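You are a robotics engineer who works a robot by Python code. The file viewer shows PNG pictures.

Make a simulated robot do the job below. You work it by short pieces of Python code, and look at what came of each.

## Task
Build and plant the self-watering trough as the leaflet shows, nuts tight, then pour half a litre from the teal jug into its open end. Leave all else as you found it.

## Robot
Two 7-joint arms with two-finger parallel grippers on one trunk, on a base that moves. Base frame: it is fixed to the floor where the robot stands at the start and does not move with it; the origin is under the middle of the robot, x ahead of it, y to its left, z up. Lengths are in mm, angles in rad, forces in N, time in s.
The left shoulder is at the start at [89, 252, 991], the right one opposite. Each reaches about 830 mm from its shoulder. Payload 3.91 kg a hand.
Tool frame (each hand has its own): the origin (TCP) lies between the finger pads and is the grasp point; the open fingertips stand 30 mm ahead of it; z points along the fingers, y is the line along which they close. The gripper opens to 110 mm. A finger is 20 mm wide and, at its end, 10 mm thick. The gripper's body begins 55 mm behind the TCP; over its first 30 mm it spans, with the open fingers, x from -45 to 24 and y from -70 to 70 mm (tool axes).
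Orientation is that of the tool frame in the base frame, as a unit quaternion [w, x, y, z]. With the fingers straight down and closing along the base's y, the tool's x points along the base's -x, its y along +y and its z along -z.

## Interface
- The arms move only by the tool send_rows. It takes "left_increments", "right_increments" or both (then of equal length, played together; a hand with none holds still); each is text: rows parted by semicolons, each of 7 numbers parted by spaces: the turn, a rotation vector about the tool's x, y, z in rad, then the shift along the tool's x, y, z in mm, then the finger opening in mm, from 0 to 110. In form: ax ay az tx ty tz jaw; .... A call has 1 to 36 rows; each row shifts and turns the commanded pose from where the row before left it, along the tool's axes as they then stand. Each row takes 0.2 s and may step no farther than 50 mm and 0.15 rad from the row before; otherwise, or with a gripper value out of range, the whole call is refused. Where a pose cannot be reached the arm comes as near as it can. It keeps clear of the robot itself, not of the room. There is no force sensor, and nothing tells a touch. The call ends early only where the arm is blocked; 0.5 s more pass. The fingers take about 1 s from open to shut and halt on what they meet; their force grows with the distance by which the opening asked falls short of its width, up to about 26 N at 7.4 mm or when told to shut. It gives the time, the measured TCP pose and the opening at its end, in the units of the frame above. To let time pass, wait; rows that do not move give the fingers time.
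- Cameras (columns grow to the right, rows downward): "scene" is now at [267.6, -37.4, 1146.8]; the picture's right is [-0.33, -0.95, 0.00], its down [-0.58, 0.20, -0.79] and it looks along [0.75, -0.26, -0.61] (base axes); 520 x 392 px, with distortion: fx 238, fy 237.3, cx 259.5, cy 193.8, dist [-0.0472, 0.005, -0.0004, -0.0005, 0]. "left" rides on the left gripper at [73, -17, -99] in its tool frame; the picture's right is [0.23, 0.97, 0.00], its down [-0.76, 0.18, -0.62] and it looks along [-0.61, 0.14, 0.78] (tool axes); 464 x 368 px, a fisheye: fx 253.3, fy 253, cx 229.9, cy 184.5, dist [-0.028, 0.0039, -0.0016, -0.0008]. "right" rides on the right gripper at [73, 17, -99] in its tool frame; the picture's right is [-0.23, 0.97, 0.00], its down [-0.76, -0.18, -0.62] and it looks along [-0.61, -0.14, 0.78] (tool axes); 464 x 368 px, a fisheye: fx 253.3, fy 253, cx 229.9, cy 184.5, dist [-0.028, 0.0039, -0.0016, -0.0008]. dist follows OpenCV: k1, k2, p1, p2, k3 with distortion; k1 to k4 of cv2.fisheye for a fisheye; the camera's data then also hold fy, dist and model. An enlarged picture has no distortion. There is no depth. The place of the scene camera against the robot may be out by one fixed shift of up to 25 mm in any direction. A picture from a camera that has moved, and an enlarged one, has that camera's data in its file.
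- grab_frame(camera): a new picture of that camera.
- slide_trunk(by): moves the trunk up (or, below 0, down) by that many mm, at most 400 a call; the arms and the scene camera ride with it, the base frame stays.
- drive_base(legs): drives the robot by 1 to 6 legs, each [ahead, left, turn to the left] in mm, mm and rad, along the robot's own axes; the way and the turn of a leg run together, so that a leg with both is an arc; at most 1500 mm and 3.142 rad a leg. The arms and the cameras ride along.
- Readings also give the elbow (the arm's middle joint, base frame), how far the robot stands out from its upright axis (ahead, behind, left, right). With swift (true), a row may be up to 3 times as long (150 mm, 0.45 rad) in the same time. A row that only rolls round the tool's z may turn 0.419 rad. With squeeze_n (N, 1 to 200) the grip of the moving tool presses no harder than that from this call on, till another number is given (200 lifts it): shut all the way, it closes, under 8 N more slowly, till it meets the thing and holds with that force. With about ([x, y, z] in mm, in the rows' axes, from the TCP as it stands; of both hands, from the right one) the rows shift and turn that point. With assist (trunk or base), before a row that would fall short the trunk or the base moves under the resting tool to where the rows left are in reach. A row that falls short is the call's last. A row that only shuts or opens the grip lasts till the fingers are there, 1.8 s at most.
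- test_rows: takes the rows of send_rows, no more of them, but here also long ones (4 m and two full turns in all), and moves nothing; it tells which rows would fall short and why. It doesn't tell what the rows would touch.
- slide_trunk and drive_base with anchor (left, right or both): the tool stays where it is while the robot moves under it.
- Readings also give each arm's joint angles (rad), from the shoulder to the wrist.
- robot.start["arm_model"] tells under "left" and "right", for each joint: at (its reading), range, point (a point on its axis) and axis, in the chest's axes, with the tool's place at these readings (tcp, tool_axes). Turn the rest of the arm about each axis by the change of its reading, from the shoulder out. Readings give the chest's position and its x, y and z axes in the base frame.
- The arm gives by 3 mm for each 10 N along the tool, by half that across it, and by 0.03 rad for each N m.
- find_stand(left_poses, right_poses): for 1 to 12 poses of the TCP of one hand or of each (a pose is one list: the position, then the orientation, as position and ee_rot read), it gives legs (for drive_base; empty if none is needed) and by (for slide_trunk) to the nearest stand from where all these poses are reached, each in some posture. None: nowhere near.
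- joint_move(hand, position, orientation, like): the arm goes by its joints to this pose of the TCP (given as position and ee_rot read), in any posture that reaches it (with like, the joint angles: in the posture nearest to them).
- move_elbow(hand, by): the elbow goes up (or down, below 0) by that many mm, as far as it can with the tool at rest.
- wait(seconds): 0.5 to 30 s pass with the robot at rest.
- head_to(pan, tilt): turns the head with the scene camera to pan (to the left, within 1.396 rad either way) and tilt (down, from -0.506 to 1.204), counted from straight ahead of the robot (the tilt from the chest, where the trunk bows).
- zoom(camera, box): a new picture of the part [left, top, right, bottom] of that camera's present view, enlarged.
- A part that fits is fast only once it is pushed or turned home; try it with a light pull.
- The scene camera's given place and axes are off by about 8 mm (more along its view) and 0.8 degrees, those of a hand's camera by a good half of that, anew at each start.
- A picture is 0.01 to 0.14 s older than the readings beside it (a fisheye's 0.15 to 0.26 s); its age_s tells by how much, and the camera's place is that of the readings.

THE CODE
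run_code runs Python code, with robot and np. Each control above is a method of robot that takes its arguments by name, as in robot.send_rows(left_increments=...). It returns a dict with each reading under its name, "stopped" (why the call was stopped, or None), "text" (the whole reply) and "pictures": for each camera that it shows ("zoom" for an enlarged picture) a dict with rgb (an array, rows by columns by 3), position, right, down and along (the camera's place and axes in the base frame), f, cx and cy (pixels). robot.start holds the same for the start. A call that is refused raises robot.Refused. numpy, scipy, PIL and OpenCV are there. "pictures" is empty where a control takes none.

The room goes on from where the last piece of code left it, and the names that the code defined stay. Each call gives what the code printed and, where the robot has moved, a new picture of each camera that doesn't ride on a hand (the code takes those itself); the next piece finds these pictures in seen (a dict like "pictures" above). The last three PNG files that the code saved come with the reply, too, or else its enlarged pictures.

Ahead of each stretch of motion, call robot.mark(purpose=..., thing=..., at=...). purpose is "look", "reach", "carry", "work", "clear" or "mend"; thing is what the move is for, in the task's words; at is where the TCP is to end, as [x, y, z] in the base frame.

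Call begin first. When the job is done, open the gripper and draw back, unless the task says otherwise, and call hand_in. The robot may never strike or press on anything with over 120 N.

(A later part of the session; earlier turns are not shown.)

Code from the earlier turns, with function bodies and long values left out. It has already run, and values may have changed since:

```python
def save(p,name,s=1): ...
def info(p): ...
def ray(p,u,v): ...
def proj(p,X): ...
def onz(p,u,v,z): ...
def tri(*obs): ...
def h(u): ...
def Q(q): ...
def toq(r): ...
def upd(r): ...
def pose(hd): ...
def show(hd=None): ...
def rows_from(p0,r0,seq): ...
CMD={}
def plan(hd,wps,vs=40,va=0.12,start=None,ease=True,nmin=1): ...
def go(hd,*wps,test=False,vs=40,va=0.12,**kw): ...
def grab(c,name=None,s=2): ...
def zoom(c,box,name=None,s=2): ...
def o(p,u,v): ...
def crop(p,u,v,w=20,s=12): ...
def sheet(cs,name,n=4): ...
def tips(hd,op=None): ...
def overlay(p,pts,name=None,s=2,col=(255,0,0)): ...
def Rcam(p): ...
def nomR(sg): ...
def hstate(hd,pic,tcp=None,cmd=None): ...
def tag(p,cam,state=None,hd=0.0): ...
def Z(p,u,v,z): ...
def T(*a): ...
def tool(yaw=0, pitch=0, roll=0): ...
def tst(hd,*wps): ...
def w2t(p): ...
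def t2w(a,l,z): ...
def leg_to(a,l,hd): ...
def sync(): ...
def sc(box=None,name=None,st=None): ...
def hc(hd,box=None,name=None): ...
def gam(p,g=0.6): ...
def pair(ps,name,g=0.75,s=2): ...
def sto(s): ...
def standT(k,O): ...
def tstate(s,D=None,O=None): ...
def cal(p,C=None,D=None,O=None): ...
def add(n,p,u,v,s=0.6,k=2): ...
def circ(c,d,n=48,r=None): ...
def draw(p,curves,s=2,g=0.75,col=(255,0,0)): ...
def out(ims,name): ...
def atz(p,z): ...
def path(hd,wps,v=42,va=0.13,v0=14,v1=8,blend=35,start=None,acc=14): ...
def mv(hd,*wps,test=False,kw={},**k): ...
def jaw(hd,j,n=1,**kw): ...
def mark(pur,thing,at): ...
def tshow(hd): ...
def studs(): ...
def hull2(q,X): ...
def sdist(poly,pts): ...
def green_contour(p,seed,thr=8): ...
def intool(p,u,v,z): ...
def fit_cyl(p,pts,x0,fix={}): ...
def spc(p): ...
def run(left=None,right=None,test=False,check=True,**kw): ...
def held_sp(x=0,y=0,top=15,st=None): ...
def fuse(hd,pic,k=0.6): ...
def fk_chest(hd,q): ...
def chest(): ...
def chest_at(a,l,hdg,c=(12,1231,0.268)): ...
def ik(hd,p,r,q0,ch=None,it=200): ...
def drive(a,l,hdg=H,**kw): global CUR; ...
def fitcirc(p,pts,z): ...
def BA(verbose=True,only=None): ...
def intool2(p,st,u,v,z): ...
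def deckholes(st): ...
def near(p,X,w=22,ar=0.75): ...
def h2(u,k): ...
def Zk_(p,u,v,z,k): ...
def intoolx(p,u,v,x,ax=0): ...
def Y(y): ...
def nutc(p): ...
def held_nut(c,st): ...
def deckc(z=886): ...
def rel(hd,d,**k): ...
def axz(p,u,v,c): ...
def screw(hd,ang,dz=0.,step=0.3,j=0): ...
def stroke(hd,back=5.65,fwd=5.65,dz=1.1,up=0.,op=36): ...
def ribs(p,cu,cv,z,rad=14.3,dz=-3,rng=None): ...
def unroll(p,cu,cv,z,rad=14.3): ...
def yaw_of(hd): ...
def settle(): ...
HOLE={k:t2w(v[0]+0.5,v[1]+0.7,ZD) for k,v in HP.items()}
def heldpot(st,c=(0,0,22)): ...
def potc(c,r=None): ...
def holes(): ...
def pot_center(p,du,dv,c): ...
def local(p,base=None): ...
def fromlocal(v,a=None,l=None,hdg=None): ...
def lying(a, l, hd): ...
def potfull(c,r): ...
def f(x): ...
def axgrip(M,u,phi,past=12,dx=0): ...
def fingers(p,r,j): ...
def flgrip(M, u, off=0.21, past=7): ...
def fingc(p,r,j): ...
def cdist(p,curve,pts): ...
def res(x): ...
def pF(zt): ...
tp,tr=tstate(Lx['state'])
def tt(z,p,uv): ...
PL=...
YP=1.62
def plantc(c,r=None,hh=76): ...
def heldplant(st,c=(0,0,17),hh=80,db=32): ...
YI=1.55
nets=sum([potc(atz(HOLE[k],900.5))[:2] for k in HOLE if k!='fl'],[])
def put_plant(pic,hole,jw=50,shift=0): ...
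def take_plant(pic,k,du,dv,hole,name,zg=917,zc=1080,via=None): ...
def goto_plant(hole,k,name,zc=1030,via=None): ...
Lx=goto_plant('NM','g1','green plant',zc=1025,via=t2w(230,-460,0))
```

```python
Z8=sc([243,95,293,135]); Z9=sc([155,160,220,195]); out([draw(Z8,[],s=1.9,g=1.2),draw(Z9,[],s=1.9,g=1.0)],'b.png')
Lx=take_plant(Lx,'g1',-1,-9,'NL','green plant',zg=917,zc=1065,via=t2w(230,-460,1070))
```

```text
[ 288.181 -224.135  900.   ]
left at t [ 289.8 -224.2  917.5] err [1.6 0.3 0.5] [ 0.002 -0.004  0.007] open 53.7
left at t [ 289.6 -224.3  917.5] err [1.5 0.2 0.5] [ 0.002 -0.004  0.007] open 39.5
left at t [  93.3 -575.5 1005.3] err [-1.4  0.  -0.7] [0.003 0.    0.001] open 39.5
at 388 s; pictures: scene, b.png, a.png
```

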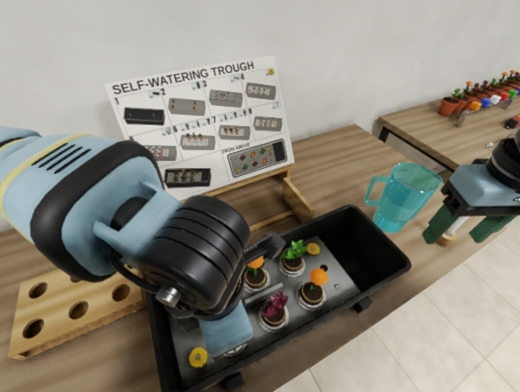

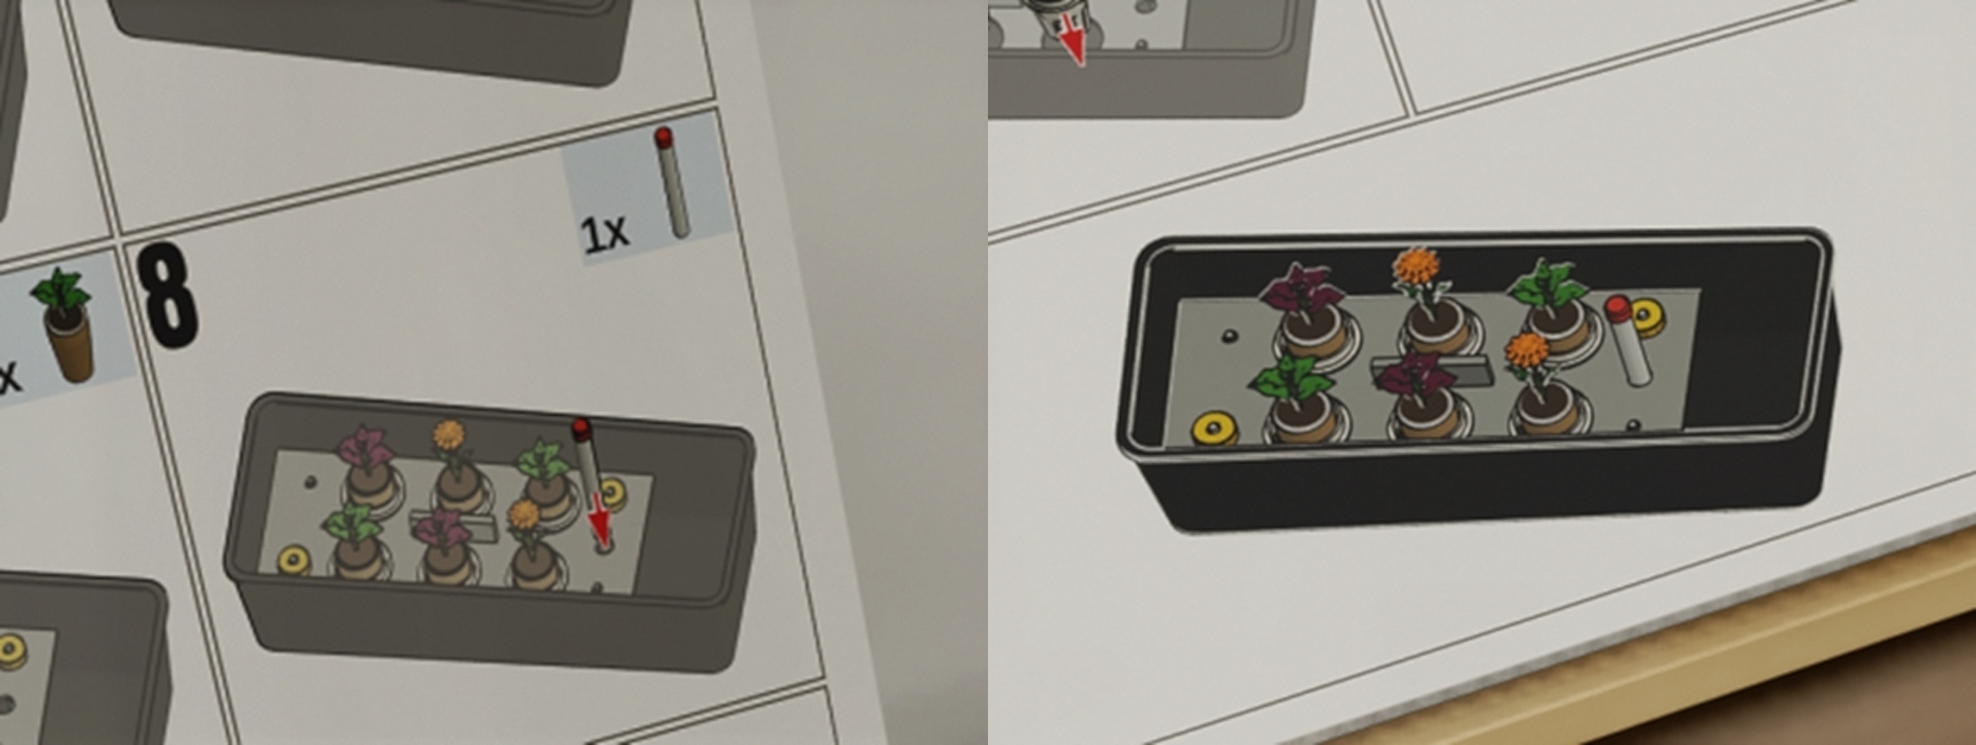

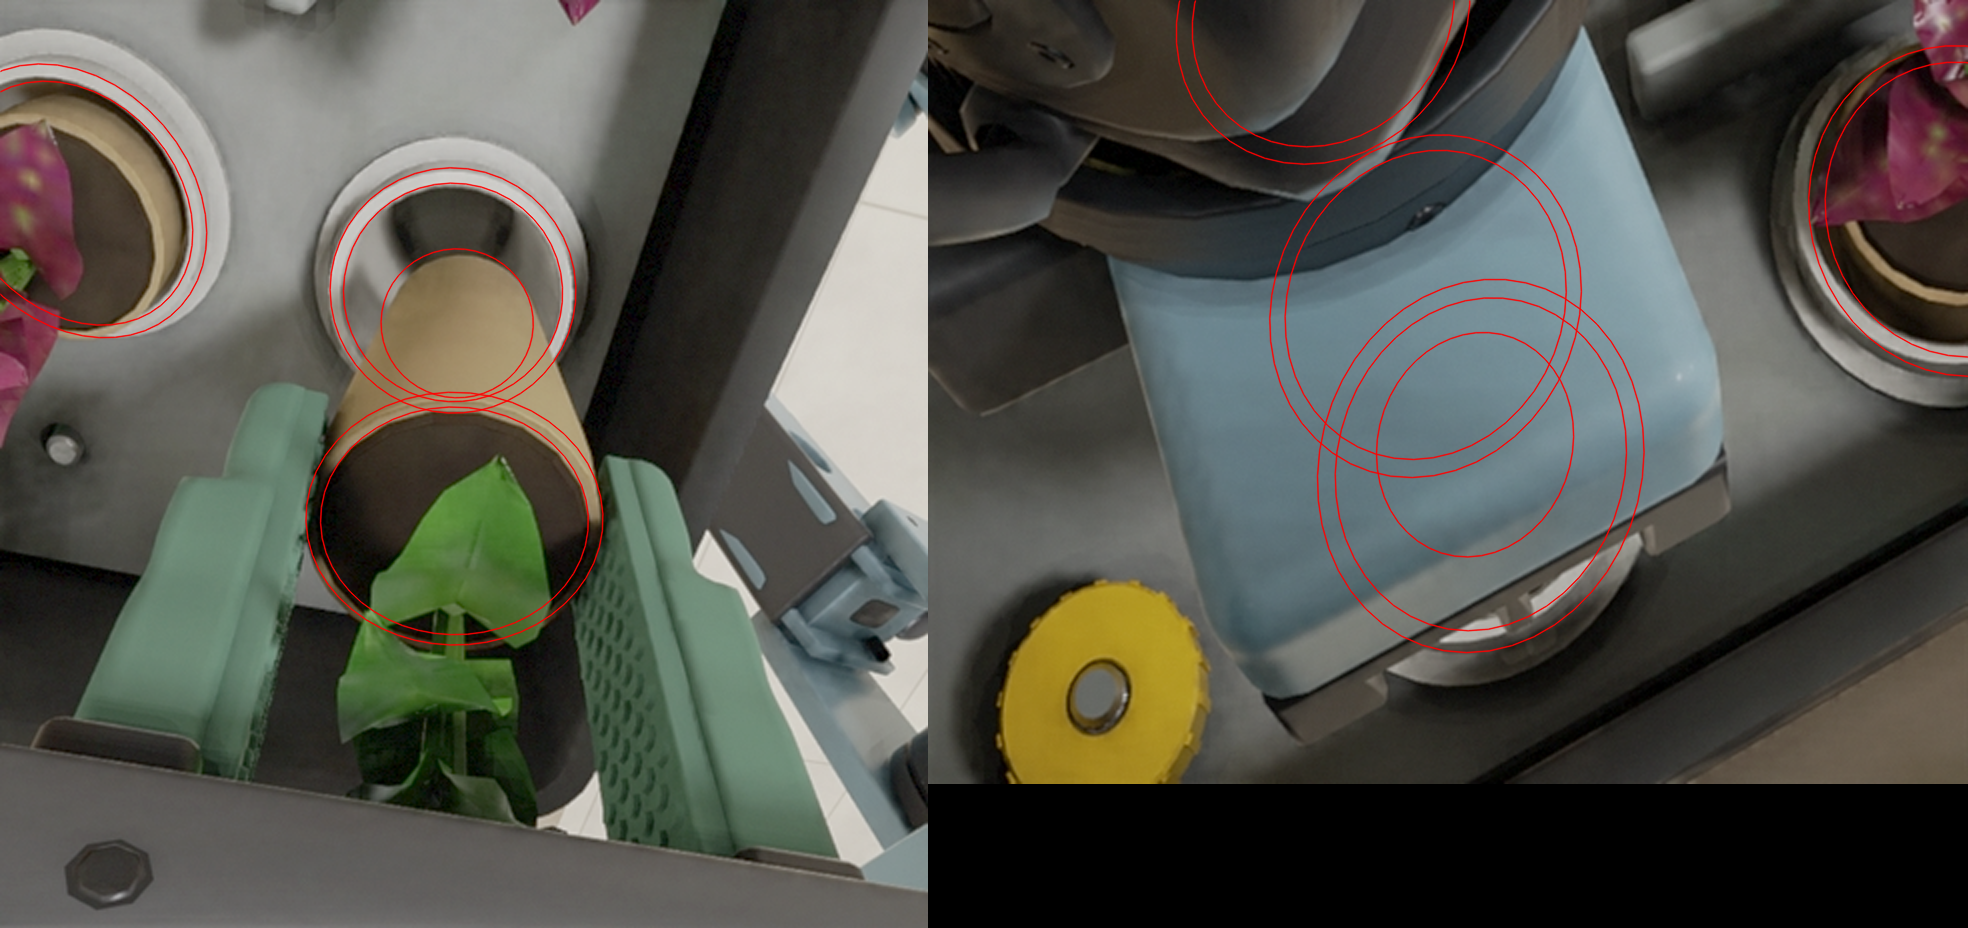

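```python
put_plant(Lx,'NL',jw=50)
pk=t2w(200,-400,1075); mark('clear','green plant',pk)
mv('left',(atz(HOLE['NL'],1040),Y(YI)),(t2w(215,-470,1070),Y(1.35),60),(t2w(280,-340,1080),Y(1.1),70),v=45,blend=35)
settle()
s0=sc(); Zt1=sc([175,215,375,365]); out([draw(Zt1,[],s=3)],'a.png')
J1=sc([355,150,465,260]); out([draw(J1,[],s=3,g=1)],'b.png')
Rf=hc('right'); out([draw(Rf,[],s=3)],'c.png')
```

```text
left at t [  96.3 -574.1  931.7] err [ 1.1  2.1 -0.8] [0.003 0.    0.001] open 39.5
left at t [  96.3 -574.1  931.8] err [ 1.1  2.1 -0.7] [0.003 0.    0.001] open 50.7
left at t [ 281.1 -340.7 1081.5] err [ 1.3 -0.4  1.5] [ 0.004 -0.005  0.   ] open 69.6
at 393 s; pictures: scene, a.png, b.png, c.png
```

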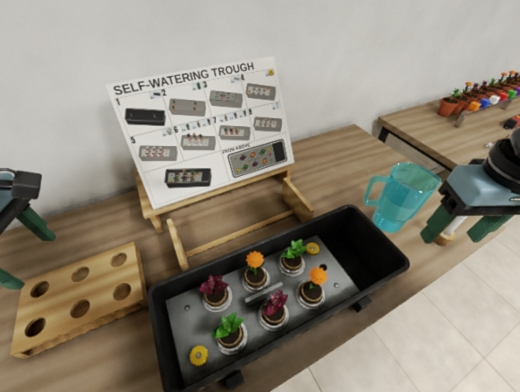

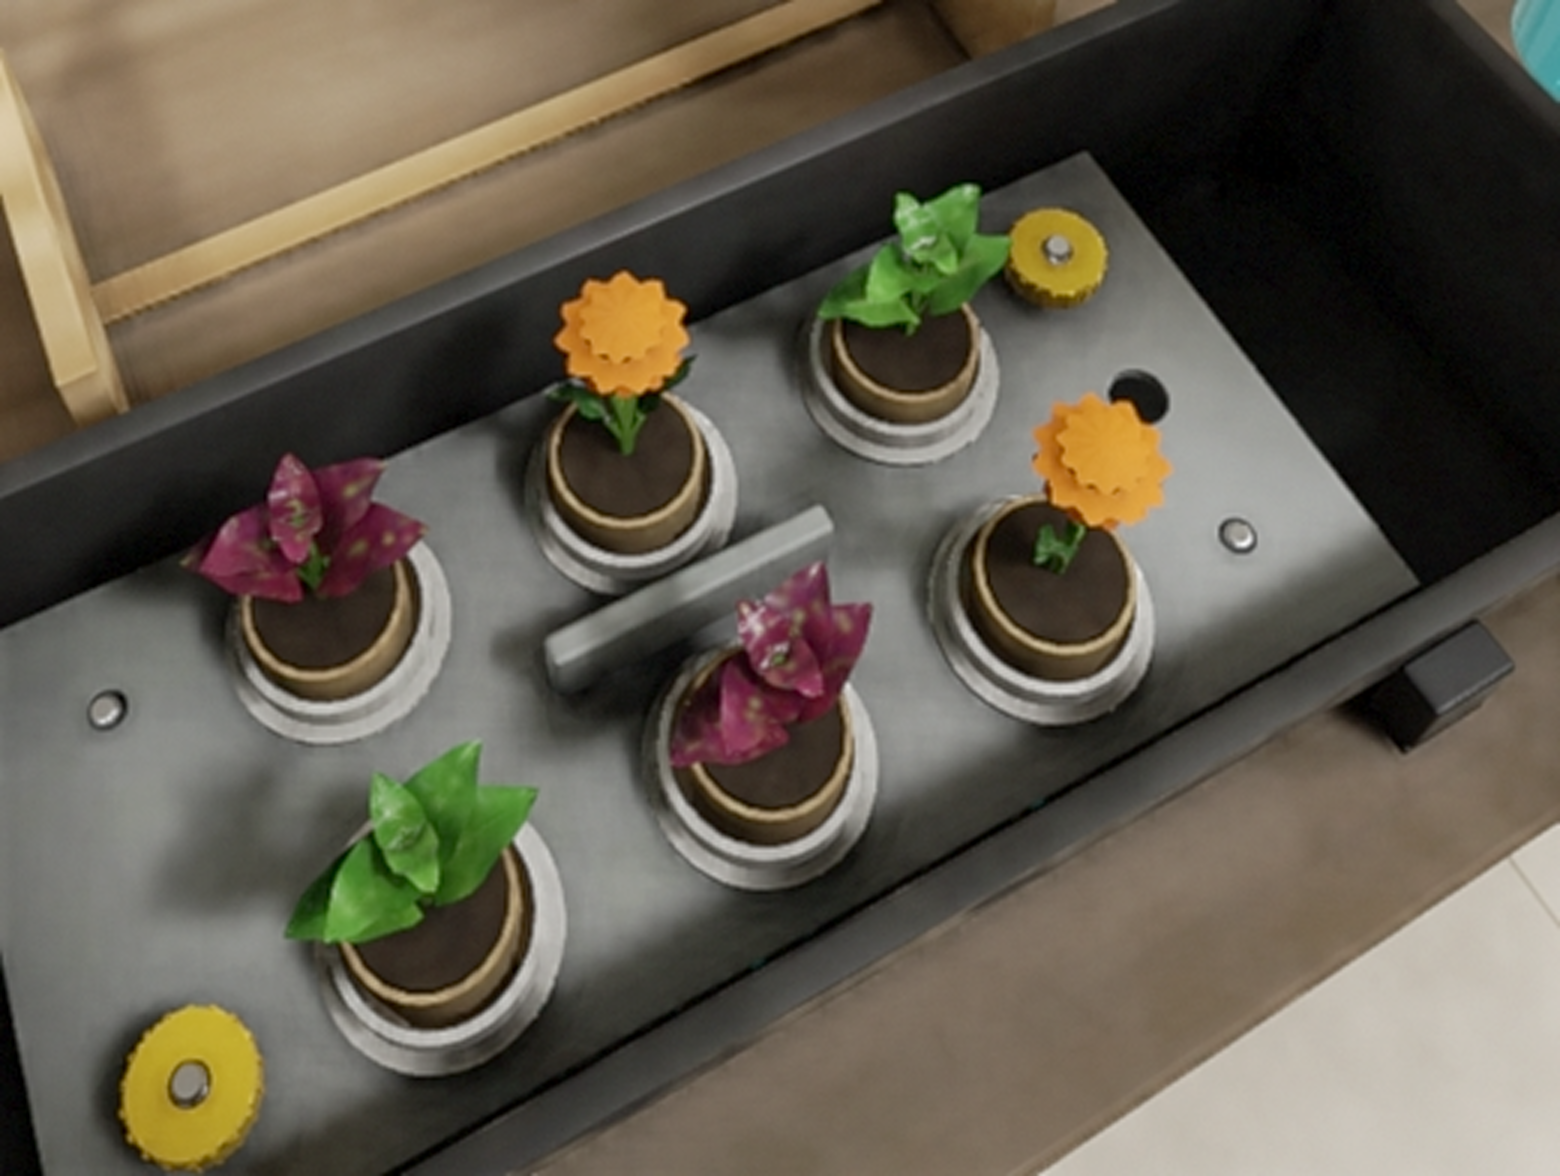

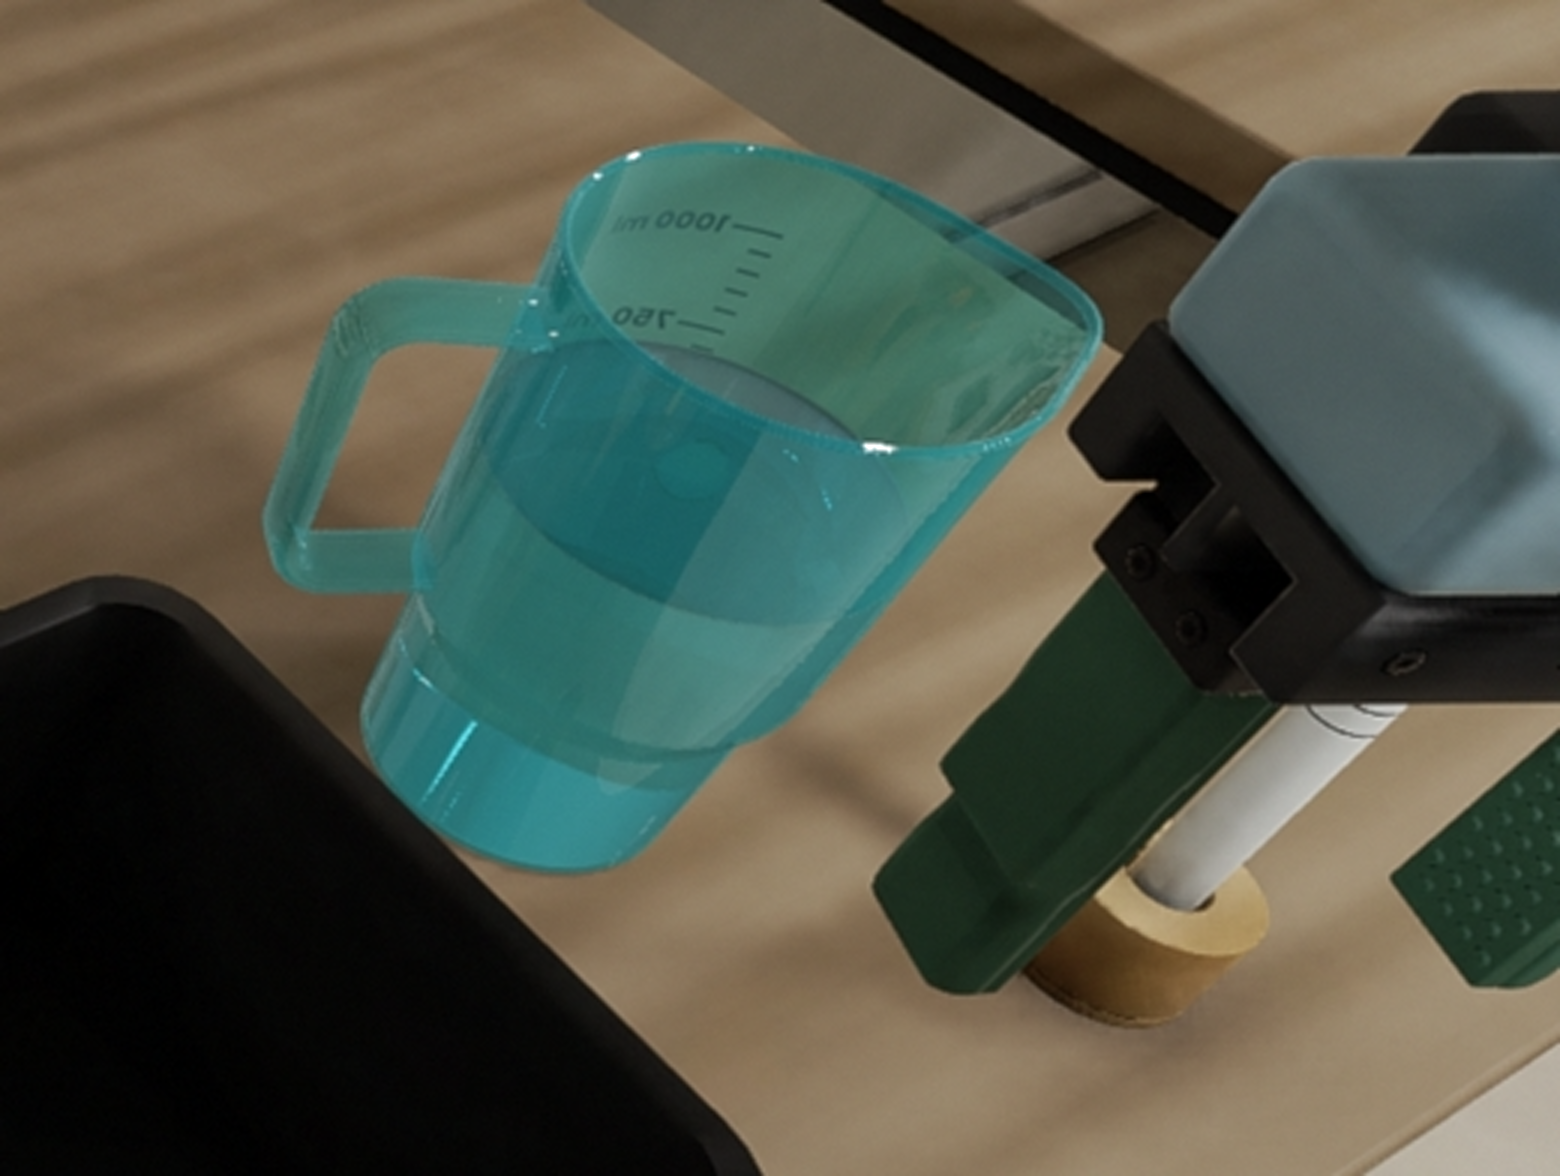

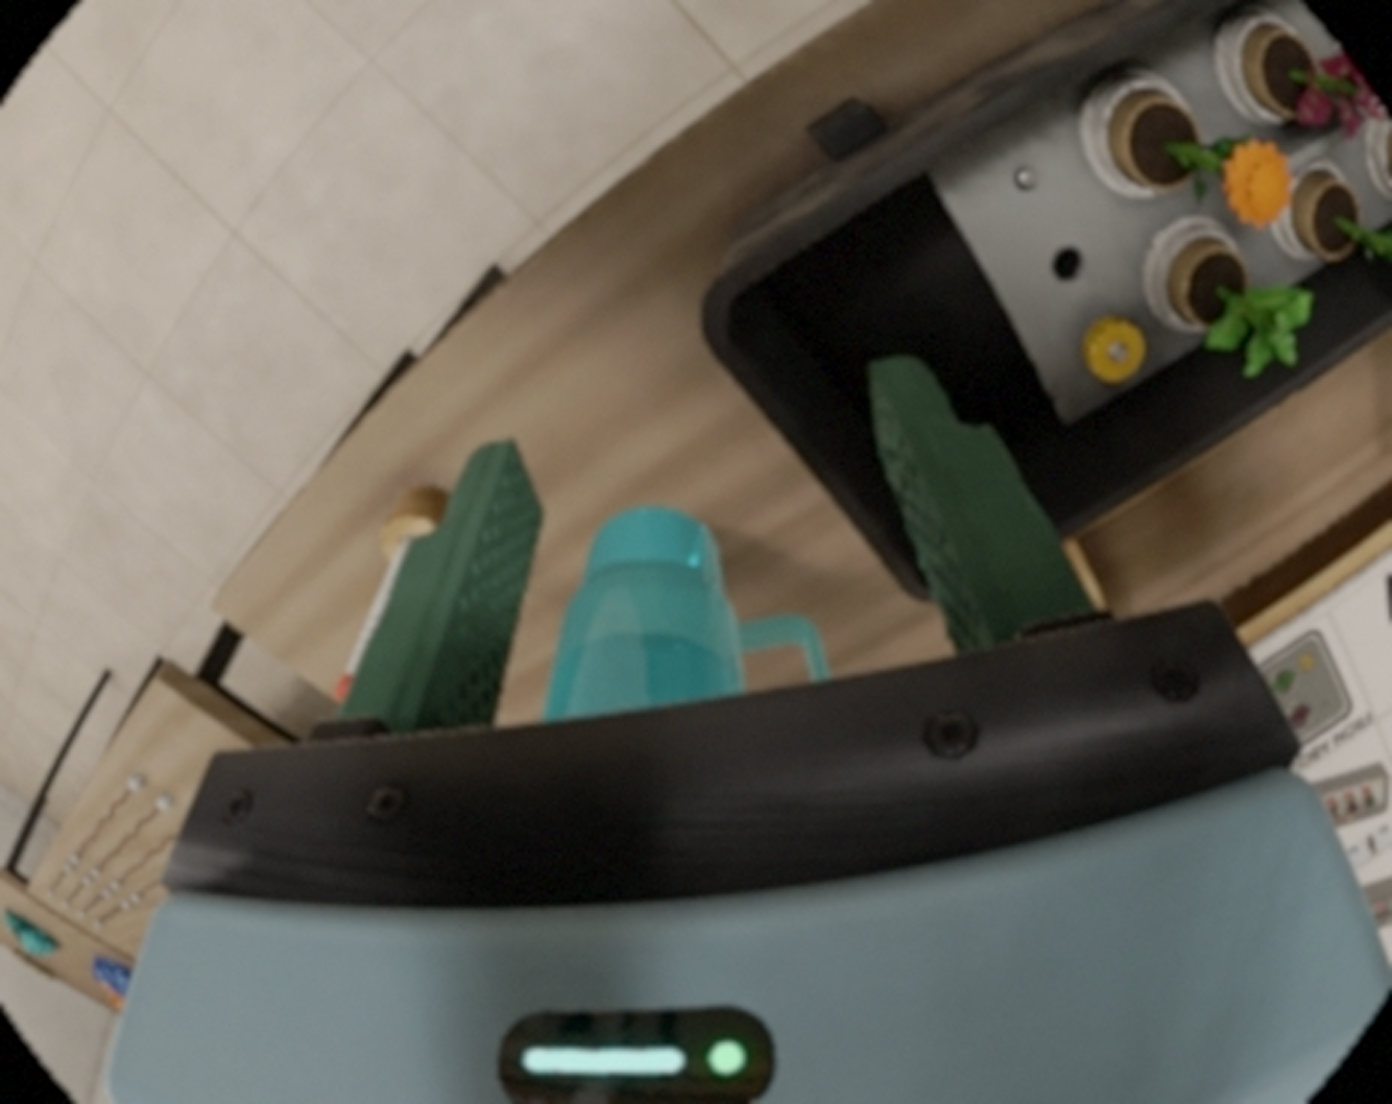

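```python
Rh1=hc('right',near(Rf,HOLE['fl'],28,1)); Zh1=sc(near(s0,HOLE['fl'],16)); J2=sc([372,152,447,212]); Rj1=hc('right',[165,150,290,250])
out([draw(Rh1,holes()),draw(Zh1,holes())],'b.png')
FT=t2w(64,-1181,974)
fuse('right',Rf)
mark('reach','float',atz(FT,982))
mv('right',(t2w(45,-1120,1085),Y(-0.5),55),(atz(FT,1060),Y(-0.5),48),(atz(FT,1022),Y(-0.5),45),v=45,blend=40)
settle()
Rx=hc('right',[130,50,330,250]); s0=sc(); Zx=sc(near(s0,atz(FT,915),55))
cs=[circ(FT,17),circ(atz(FT,845),14),circ(atz(FT,845),42),circ(atz(FT,820.3),42)]
out([draw(Rx,cs),draw(Zx,cs)],'a.png'); tshow('right')
```

```text
right at t [   64.3 -1183.1  1019.9] err [ 0.8 -2.  -2.1] [0.    0.    0.004] open 45.1
right t [   63.258 -1182.342  1020.9  ] q [1.871, 1.159, -1.667, 1.374, 1.597, -1.508, 0.264] elbow [ -228.903 -1080.498  1225.2  ] [2.618, -3.142]
at 396 s; pictures: scene, b.png, a.png
```

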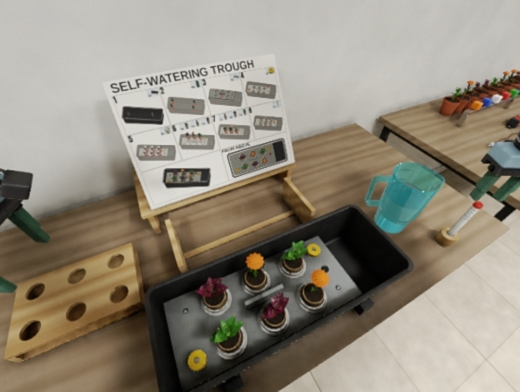

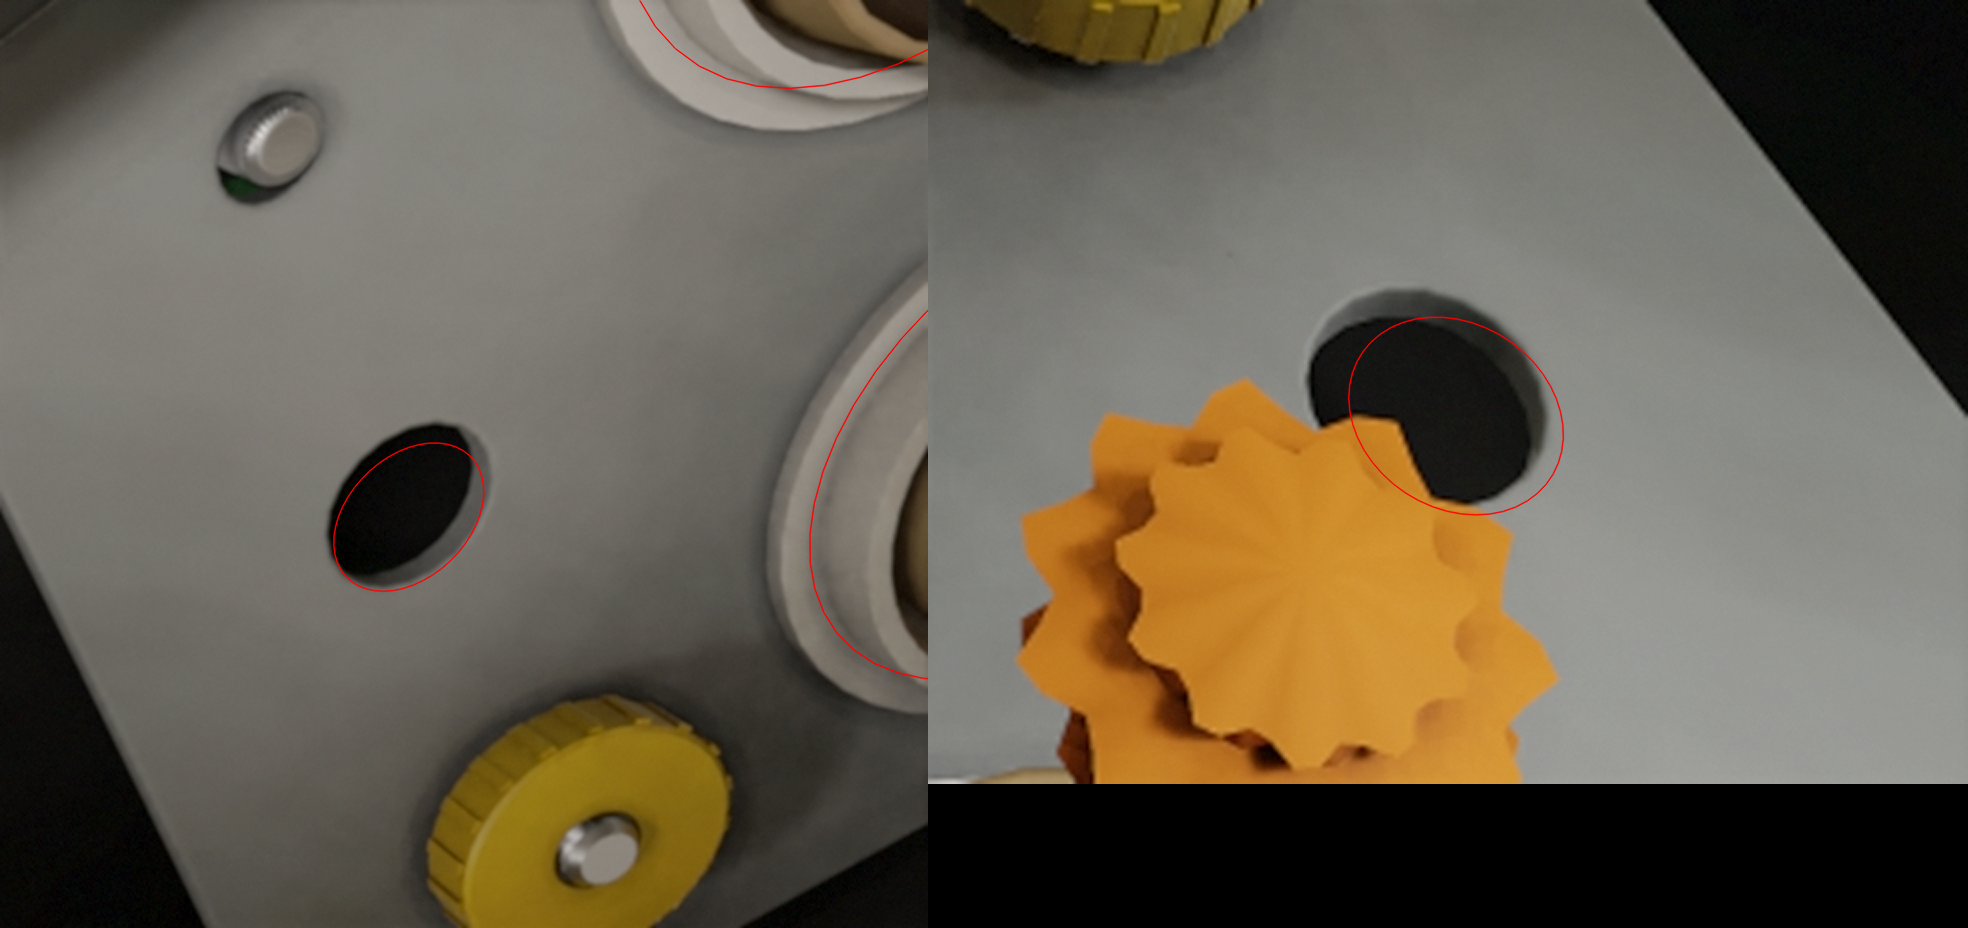

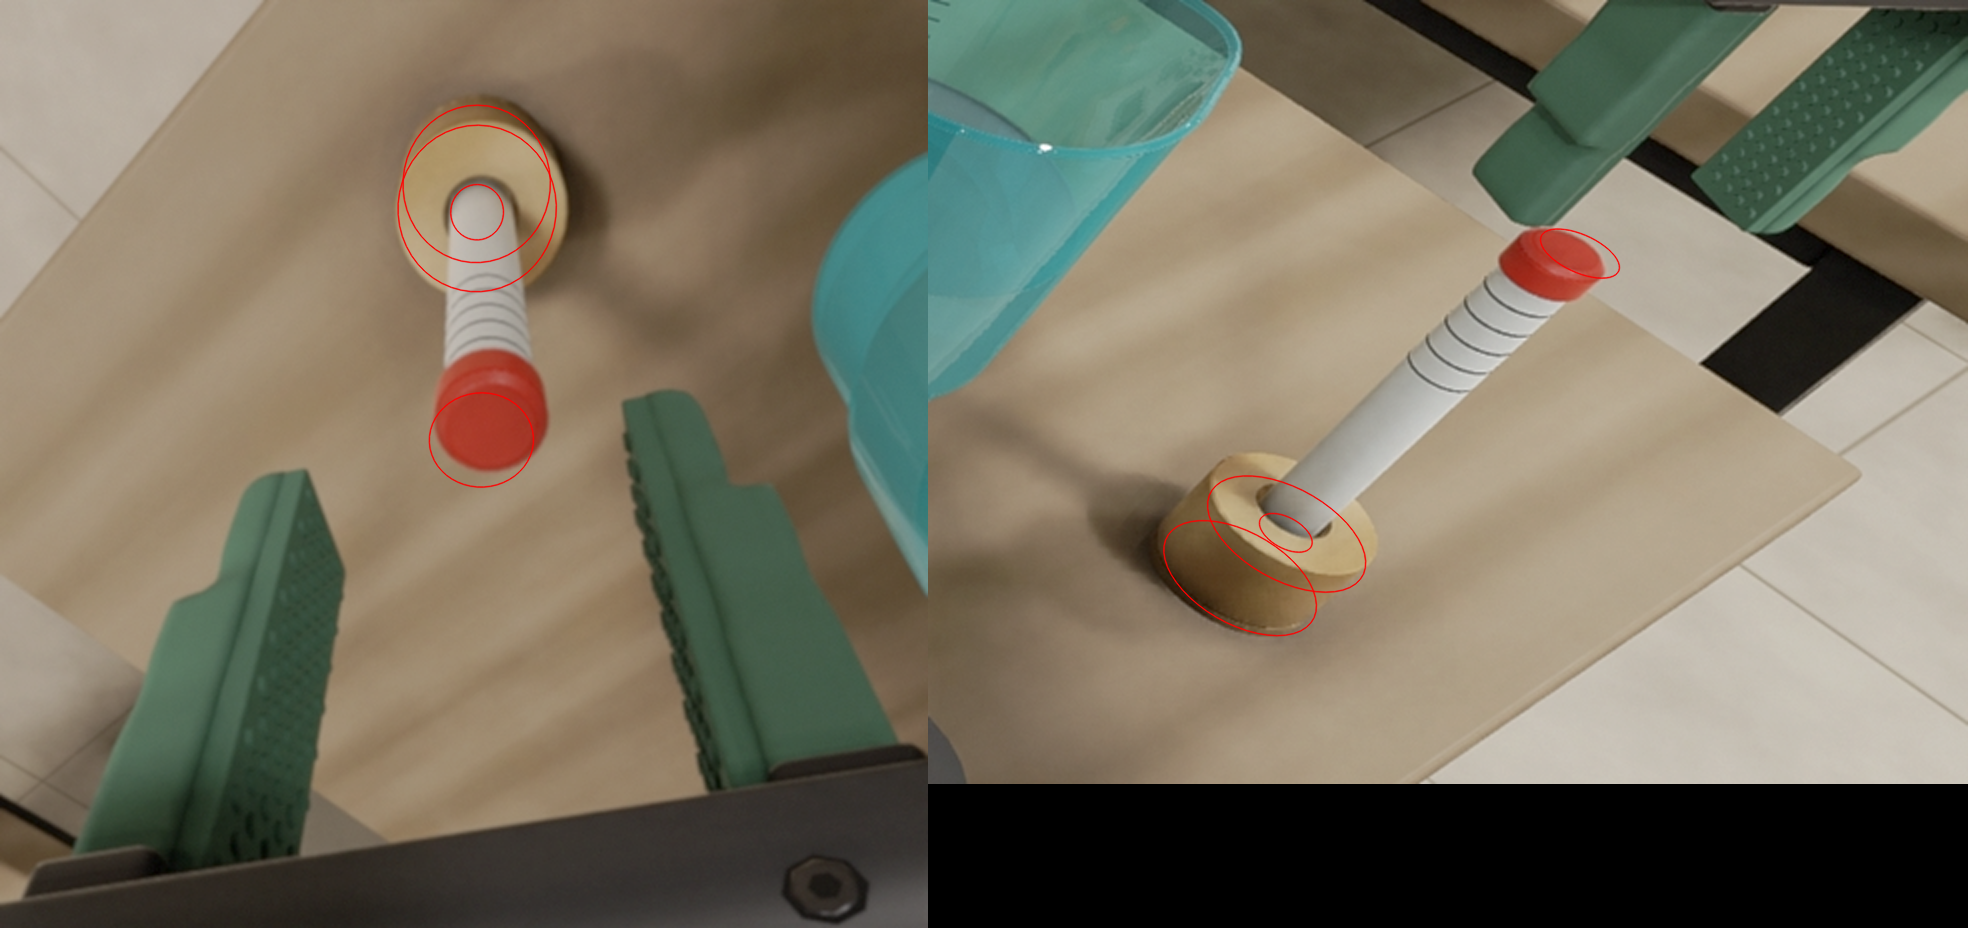

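```python
X1=T((Rx,491,424),(Zx,635,255)); X2=T((Rx,482,210),(Zx,366,513)); print(X1,X2)
X1=X1[0] if isinstance(X1,tuple) else X1; X2=X2[0] if isinstance(X2,tuple) else X2
print(w2t(X1),w2t(X2))
for z in(968,970,972): print(z,w2t(Z(Rx,491,424,z)))
for z in(850,853): print(z,w2t(Z(Rx,482,210,z)),w2t(Z(Rx,480,177,820.3)))
c,d,e=fitcirc(Rh1,[(329,535),(350,470),(400,430),(435,422),(480,440),(490,480),(470,535),(430,572),(380,586),(345,574)],887.5); print(w2t(c),d,e)
c,d,e=fitcirc(Zh1,[(378,380),(395,325),(440,294),(490,289),(550,312),(600,358),(619,415),(605,468),(555,501)],887.5); print(w2t(c),d,e)
out([draw(J2,[],s=3,g=1)],'a.png')
```

```text
(array([ 768.172, -803.579,  972.007]), [1.1, 1.1]) (array([ 767.296, -803.105,  854.844]), [1.6, 1.6])
[   64.77  -1178.693   972.007] [   64.053 -1178.001   854.844]
968 [   65.143 -1179.669   968.   ]
970 [   64.366 -1179.038   970.   ]
972 [   63.589 -1178.407   972.   ]
850 [   63.484 -1178.703   850.   ] [   62.724 -1178.407   820.3  ]
853 [   62.849 -1178.183   853.   ] [   62.724 -1178.407   820.3  ]
[ 127.739 -806.902  887.5  ] 17.51932126690394 0.10039356437724394
[ 131.168 -806.325  887.5  ] 17.884736148457765 0.09519241978961618
at 396 s; pictures: a.png
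```

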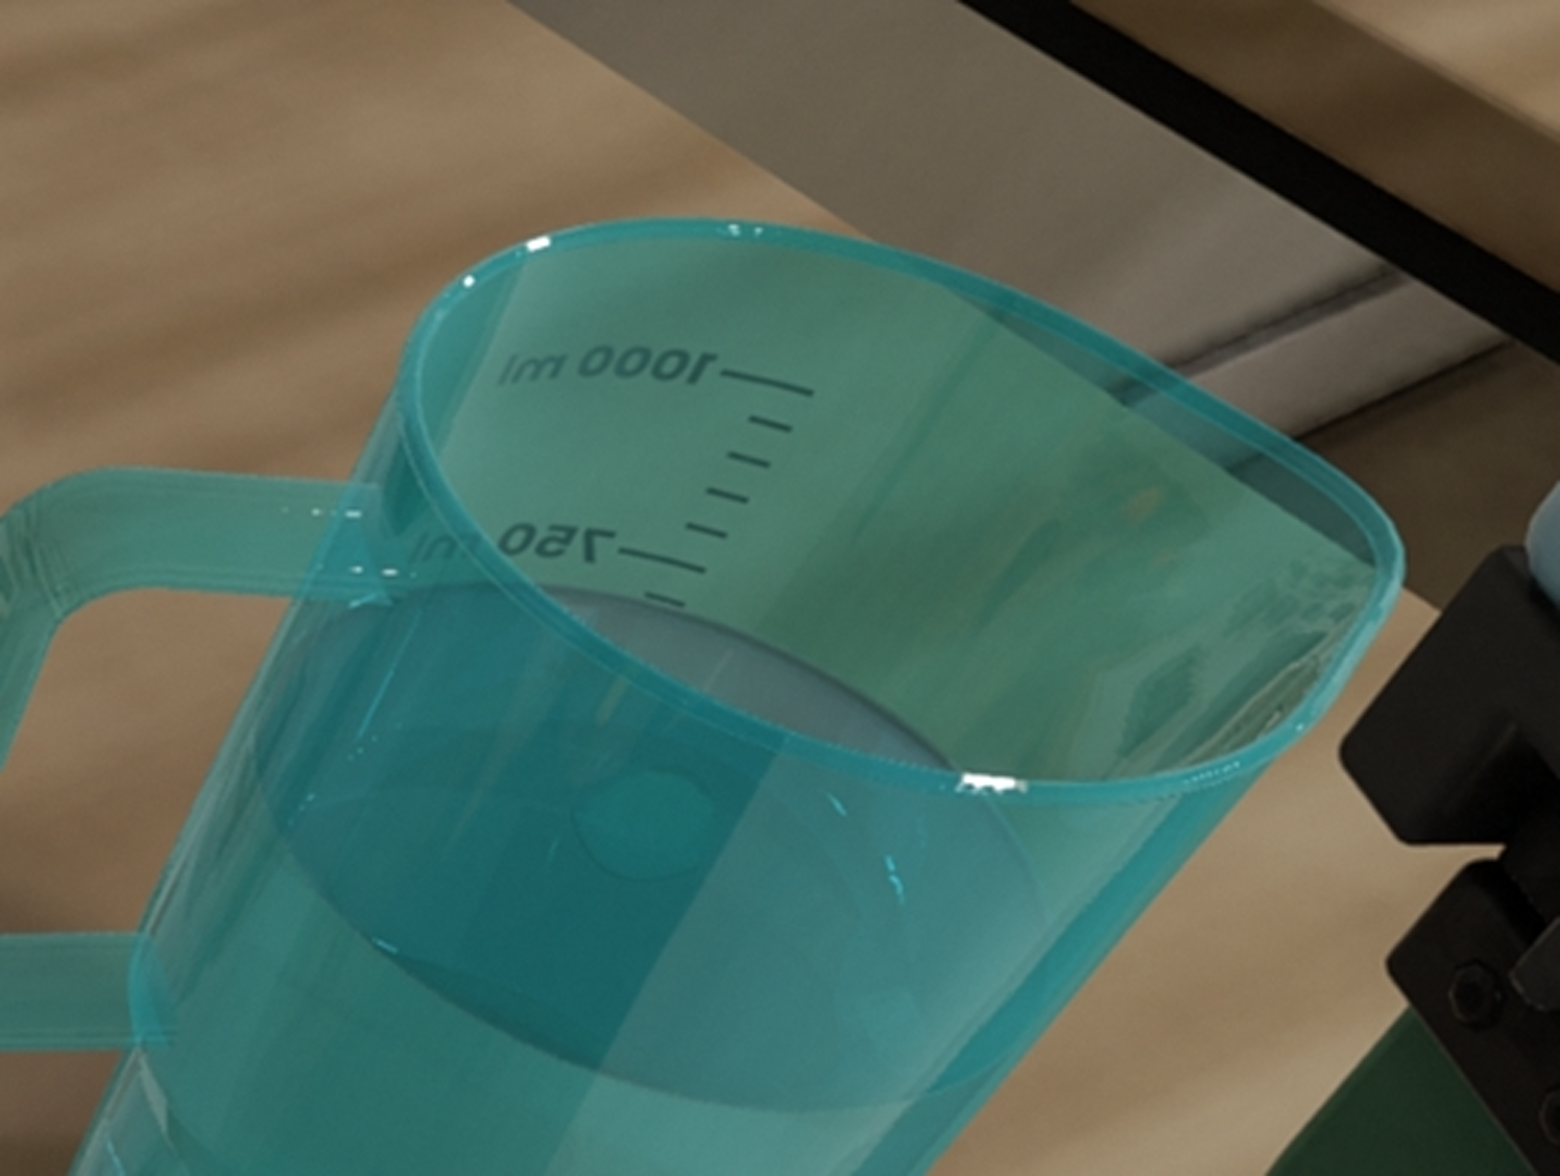

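```python
Rj2=hc('right'); Rj3=hc('right',[280,50,464,260]); J3=sc([355,150,455,240])
fuse('right',Rx)
c=t2w(63.7,-1178.6,971)
mv('right',(atz(c,1000),Y(-0.5),38),(atz(c,977),Y(-0.5),32),v=25,v1=6)
jaw('right',0,squeeze_n=20)
mark('carry','float',atz(HOLE['fl'],984))
mv('right',(atz(c,1040),Y(-0.5)),v=30,v0=7,acc=9)
settle()
Rx=hc('right',[150,60,330,240]); s0=sc(); tp,tr=tstate(Rx['state']); Zx=sc(near(s0,tp+tr.apply([0,0,80]),50))
def heldfl(st,top=(0,0,6),bot=(0,0,152)):
    tp,tr=tstate(st); top=np.array(top,float); bot=np.array(bot,float); d=(bot-top)/np.linalg.norm(bot-top)
    return [circ(tp+tr.apply(top),19,r=tr),circ(tp+tr.apply(top+12*d),19,r=tr),circ(tp+tr.apply(bot),16,r=tr)]
out([draw(Rx,heldfl(Rx['state'])),draw(Zx,heldfl(Rx['state']))],'a.png')
```

```text
right at t [   63.7 -1178.7   976.8] err [ 0.1 -0.1 -0.2] [-0.    -0.    -0.005] open 32.5
right at t [   64.7 -1179.6   977.8] err [ 1.3 -0.7  0.8] [ 0.     0.002 -0.005] open 17.8
right at t [   63.  -1178.9  1040.6] err [-0.6 -0.5  0.6] [ 0.     0.    -0.005] open 17.8
Traceback (most recent call last):
  File "code142", line 9, in <module>
    Rx=hc('right',[150,60,330,240]); s0=sc(); tp,tr=tstate(Rx['state']); Zx=sc(near(s0,tp+tr.apply([0,0,80]),50))
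                                                                            ~~^^^^^^^^^^^^^^^^^^^^^^^^^^^^^^^^^^^
  File "code20", line 3, in sc
    p=zoom('scene',box,name) if box else grab('scene',name)
      ~~~~^^^^^^^^^^^^^^^^^^
  File "code4", line 52, in zoom
    p=robot.zoom(camera=c,box=[int(b) for b in box])['pictures']['zoom']
      ~~~~~~~~~~^^^^^^^^^^^^^^^^^^^^^^^^^^^^^^^^^^^^
Refused: 526 is not a number from 0 to 520
at 400 s; pictures: scene, 759_zoom.png, 760_zoom.png, 768_zoom.png
```

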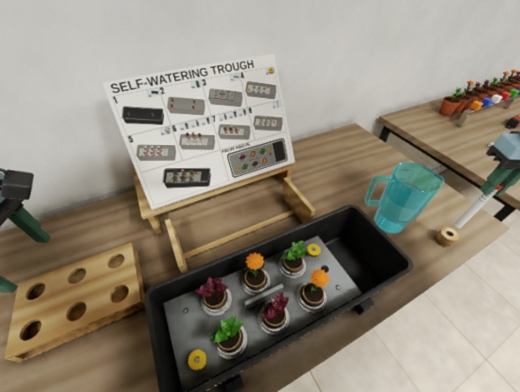

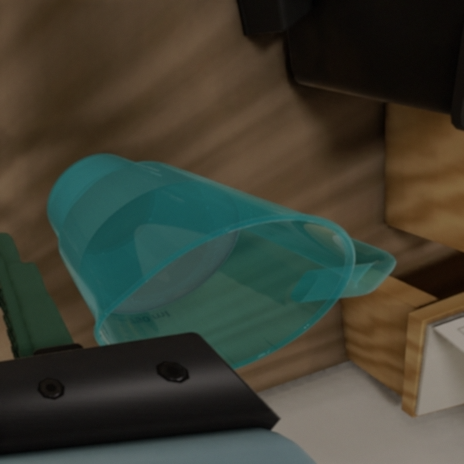

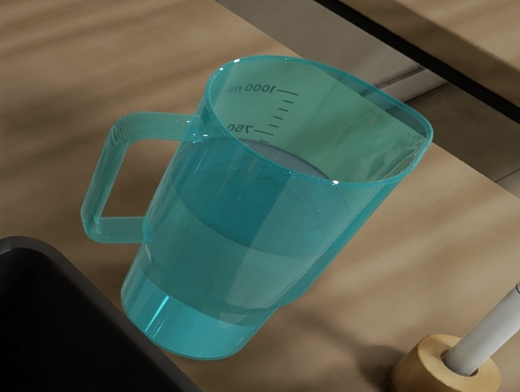

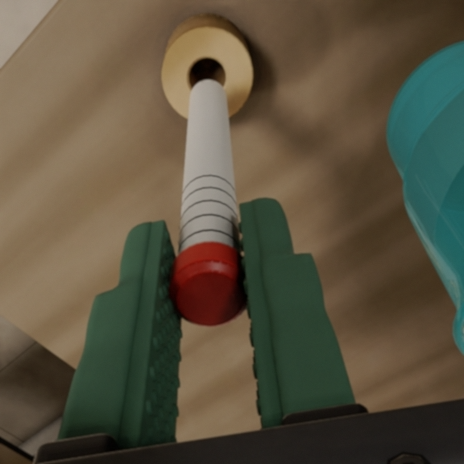

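```python
def near(p,X,w=22,ar=0.75):
    u,v=proj(cal(p),X); Hh,Ww=p['rgb'].shape[:2]; u=np.clip(u,w,Ww-w); v=np.clip(v,w*ar,Hh-w*ar); return [u-w,v-w*ar,u+w,v+w*ar]
def heldfl(st,top=(0,0,6),bot=(0,0,152)):
    tp,tr=tstate(st); top=np.array(top,float); bot=np.array(bot,float); d=(bot-top)/np.linalg.norm(bot-top)
    return [circ(tp+tr.apply(top),19,r=tr),circ(tp+tr.apply(top+12*d),19,r=tr),circ(tp+tr.apply(bot),16,r=tr)]
Zx=sc(near(s0,tp+tr.apply([0,0,80]),42))
out([draw(Rx,heldfl(Rx['state'])),draw(Zx,heldfl(Rx['state']))],'a.png')
```

```text
at 400 s; pictures: a.png
```

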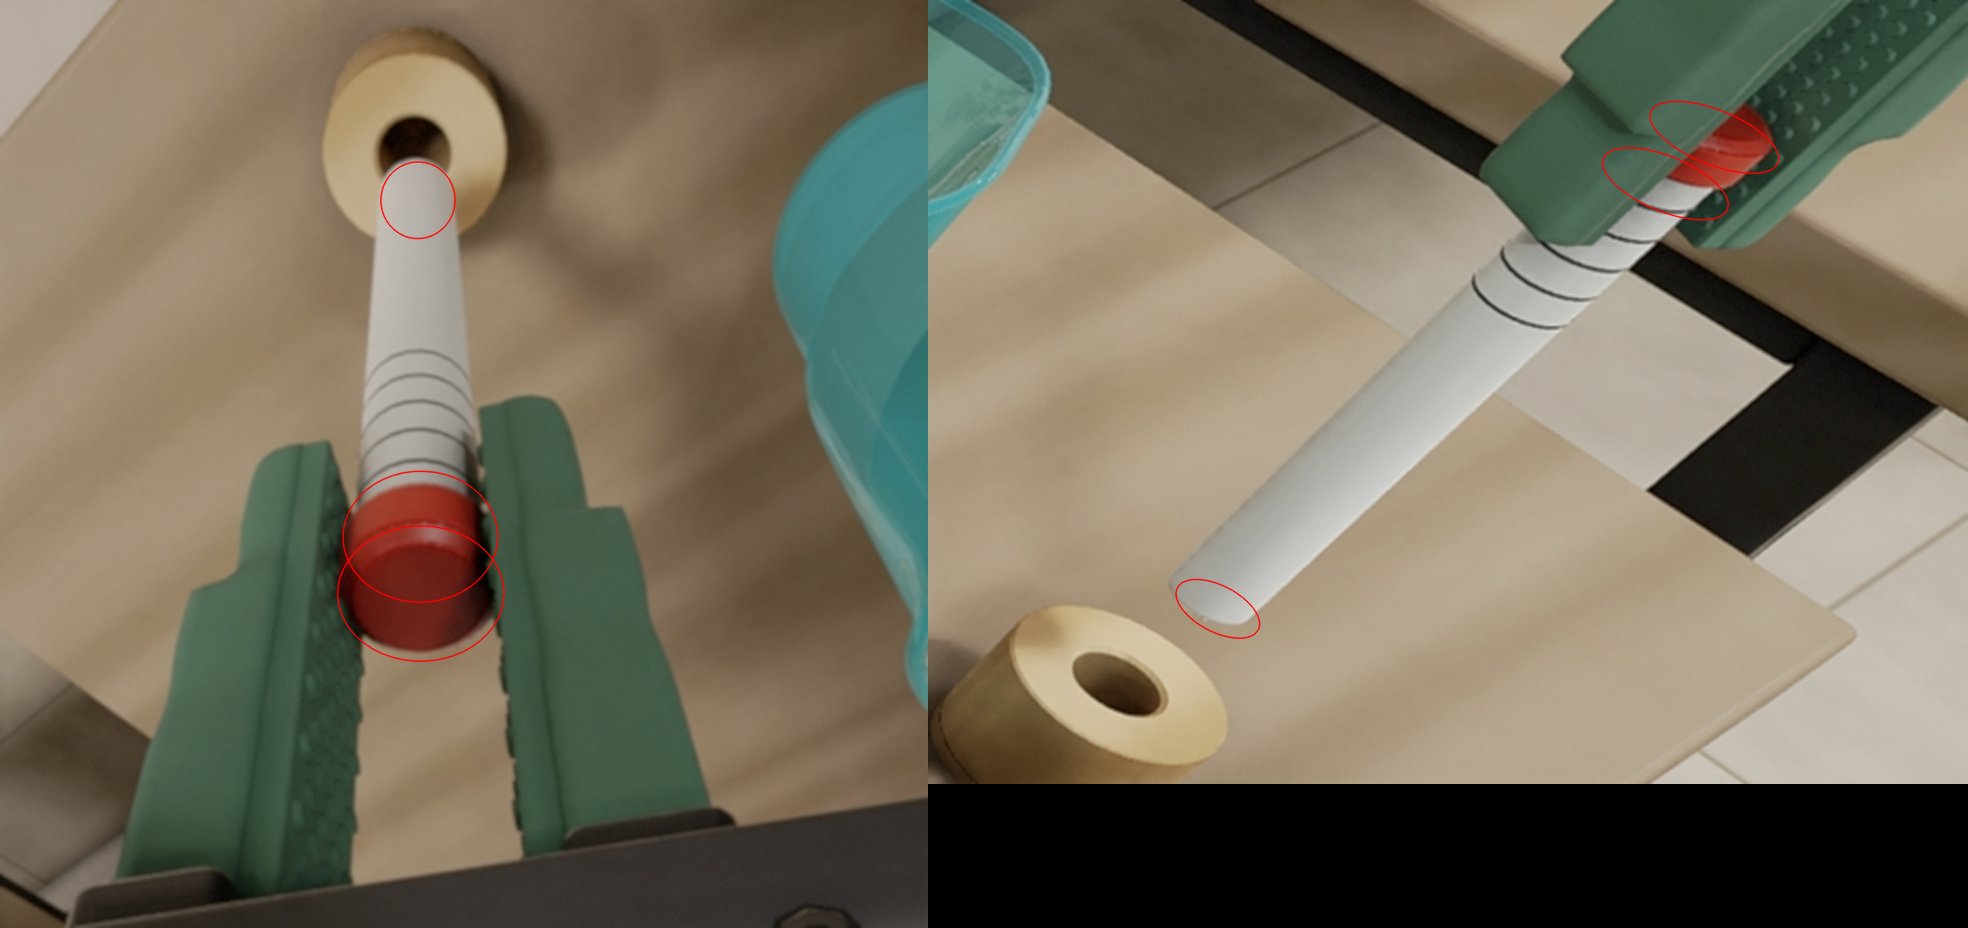

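```python
fuse('right',Rx)
hf=t2w(128.7,-807,887.5); YF=0.1
mv('right',(t2w(50,-1165,1085),Y(-0.48)),(t2w(50,-1020,1115),Y(-0.25)),(atz(hf,1115),Y(YF)),(atz(hf,1046),Y(YF)),v=45,blend=35)
settle()
Rx=hc('right',[180,60,280,160]); s0=sc(); Zx=sc(near(s0,hf+[0,0,8],16))
cs=heldfl(Rx['state'])+[circ(hf,17.7)]
out([draw(Rx,cs),draw(Zx,cs)],'a.png'); tshow('right')
```

```text
right at t [ 130.9 -805.8 1047.9] err [1.8 1.7 1.9] [ 0.    -0.002  0.001] open 17.8
right t [ 130.589 -805.749 1047.6  ] q [1.929, 0.679, -1.651, 2.065, 1.627, -1.517, 0.831] elbow [  -78.388 -1035.098  1254.2  ] [2.094, -3.84]
at 403 s; pictures: scene, a.png
```

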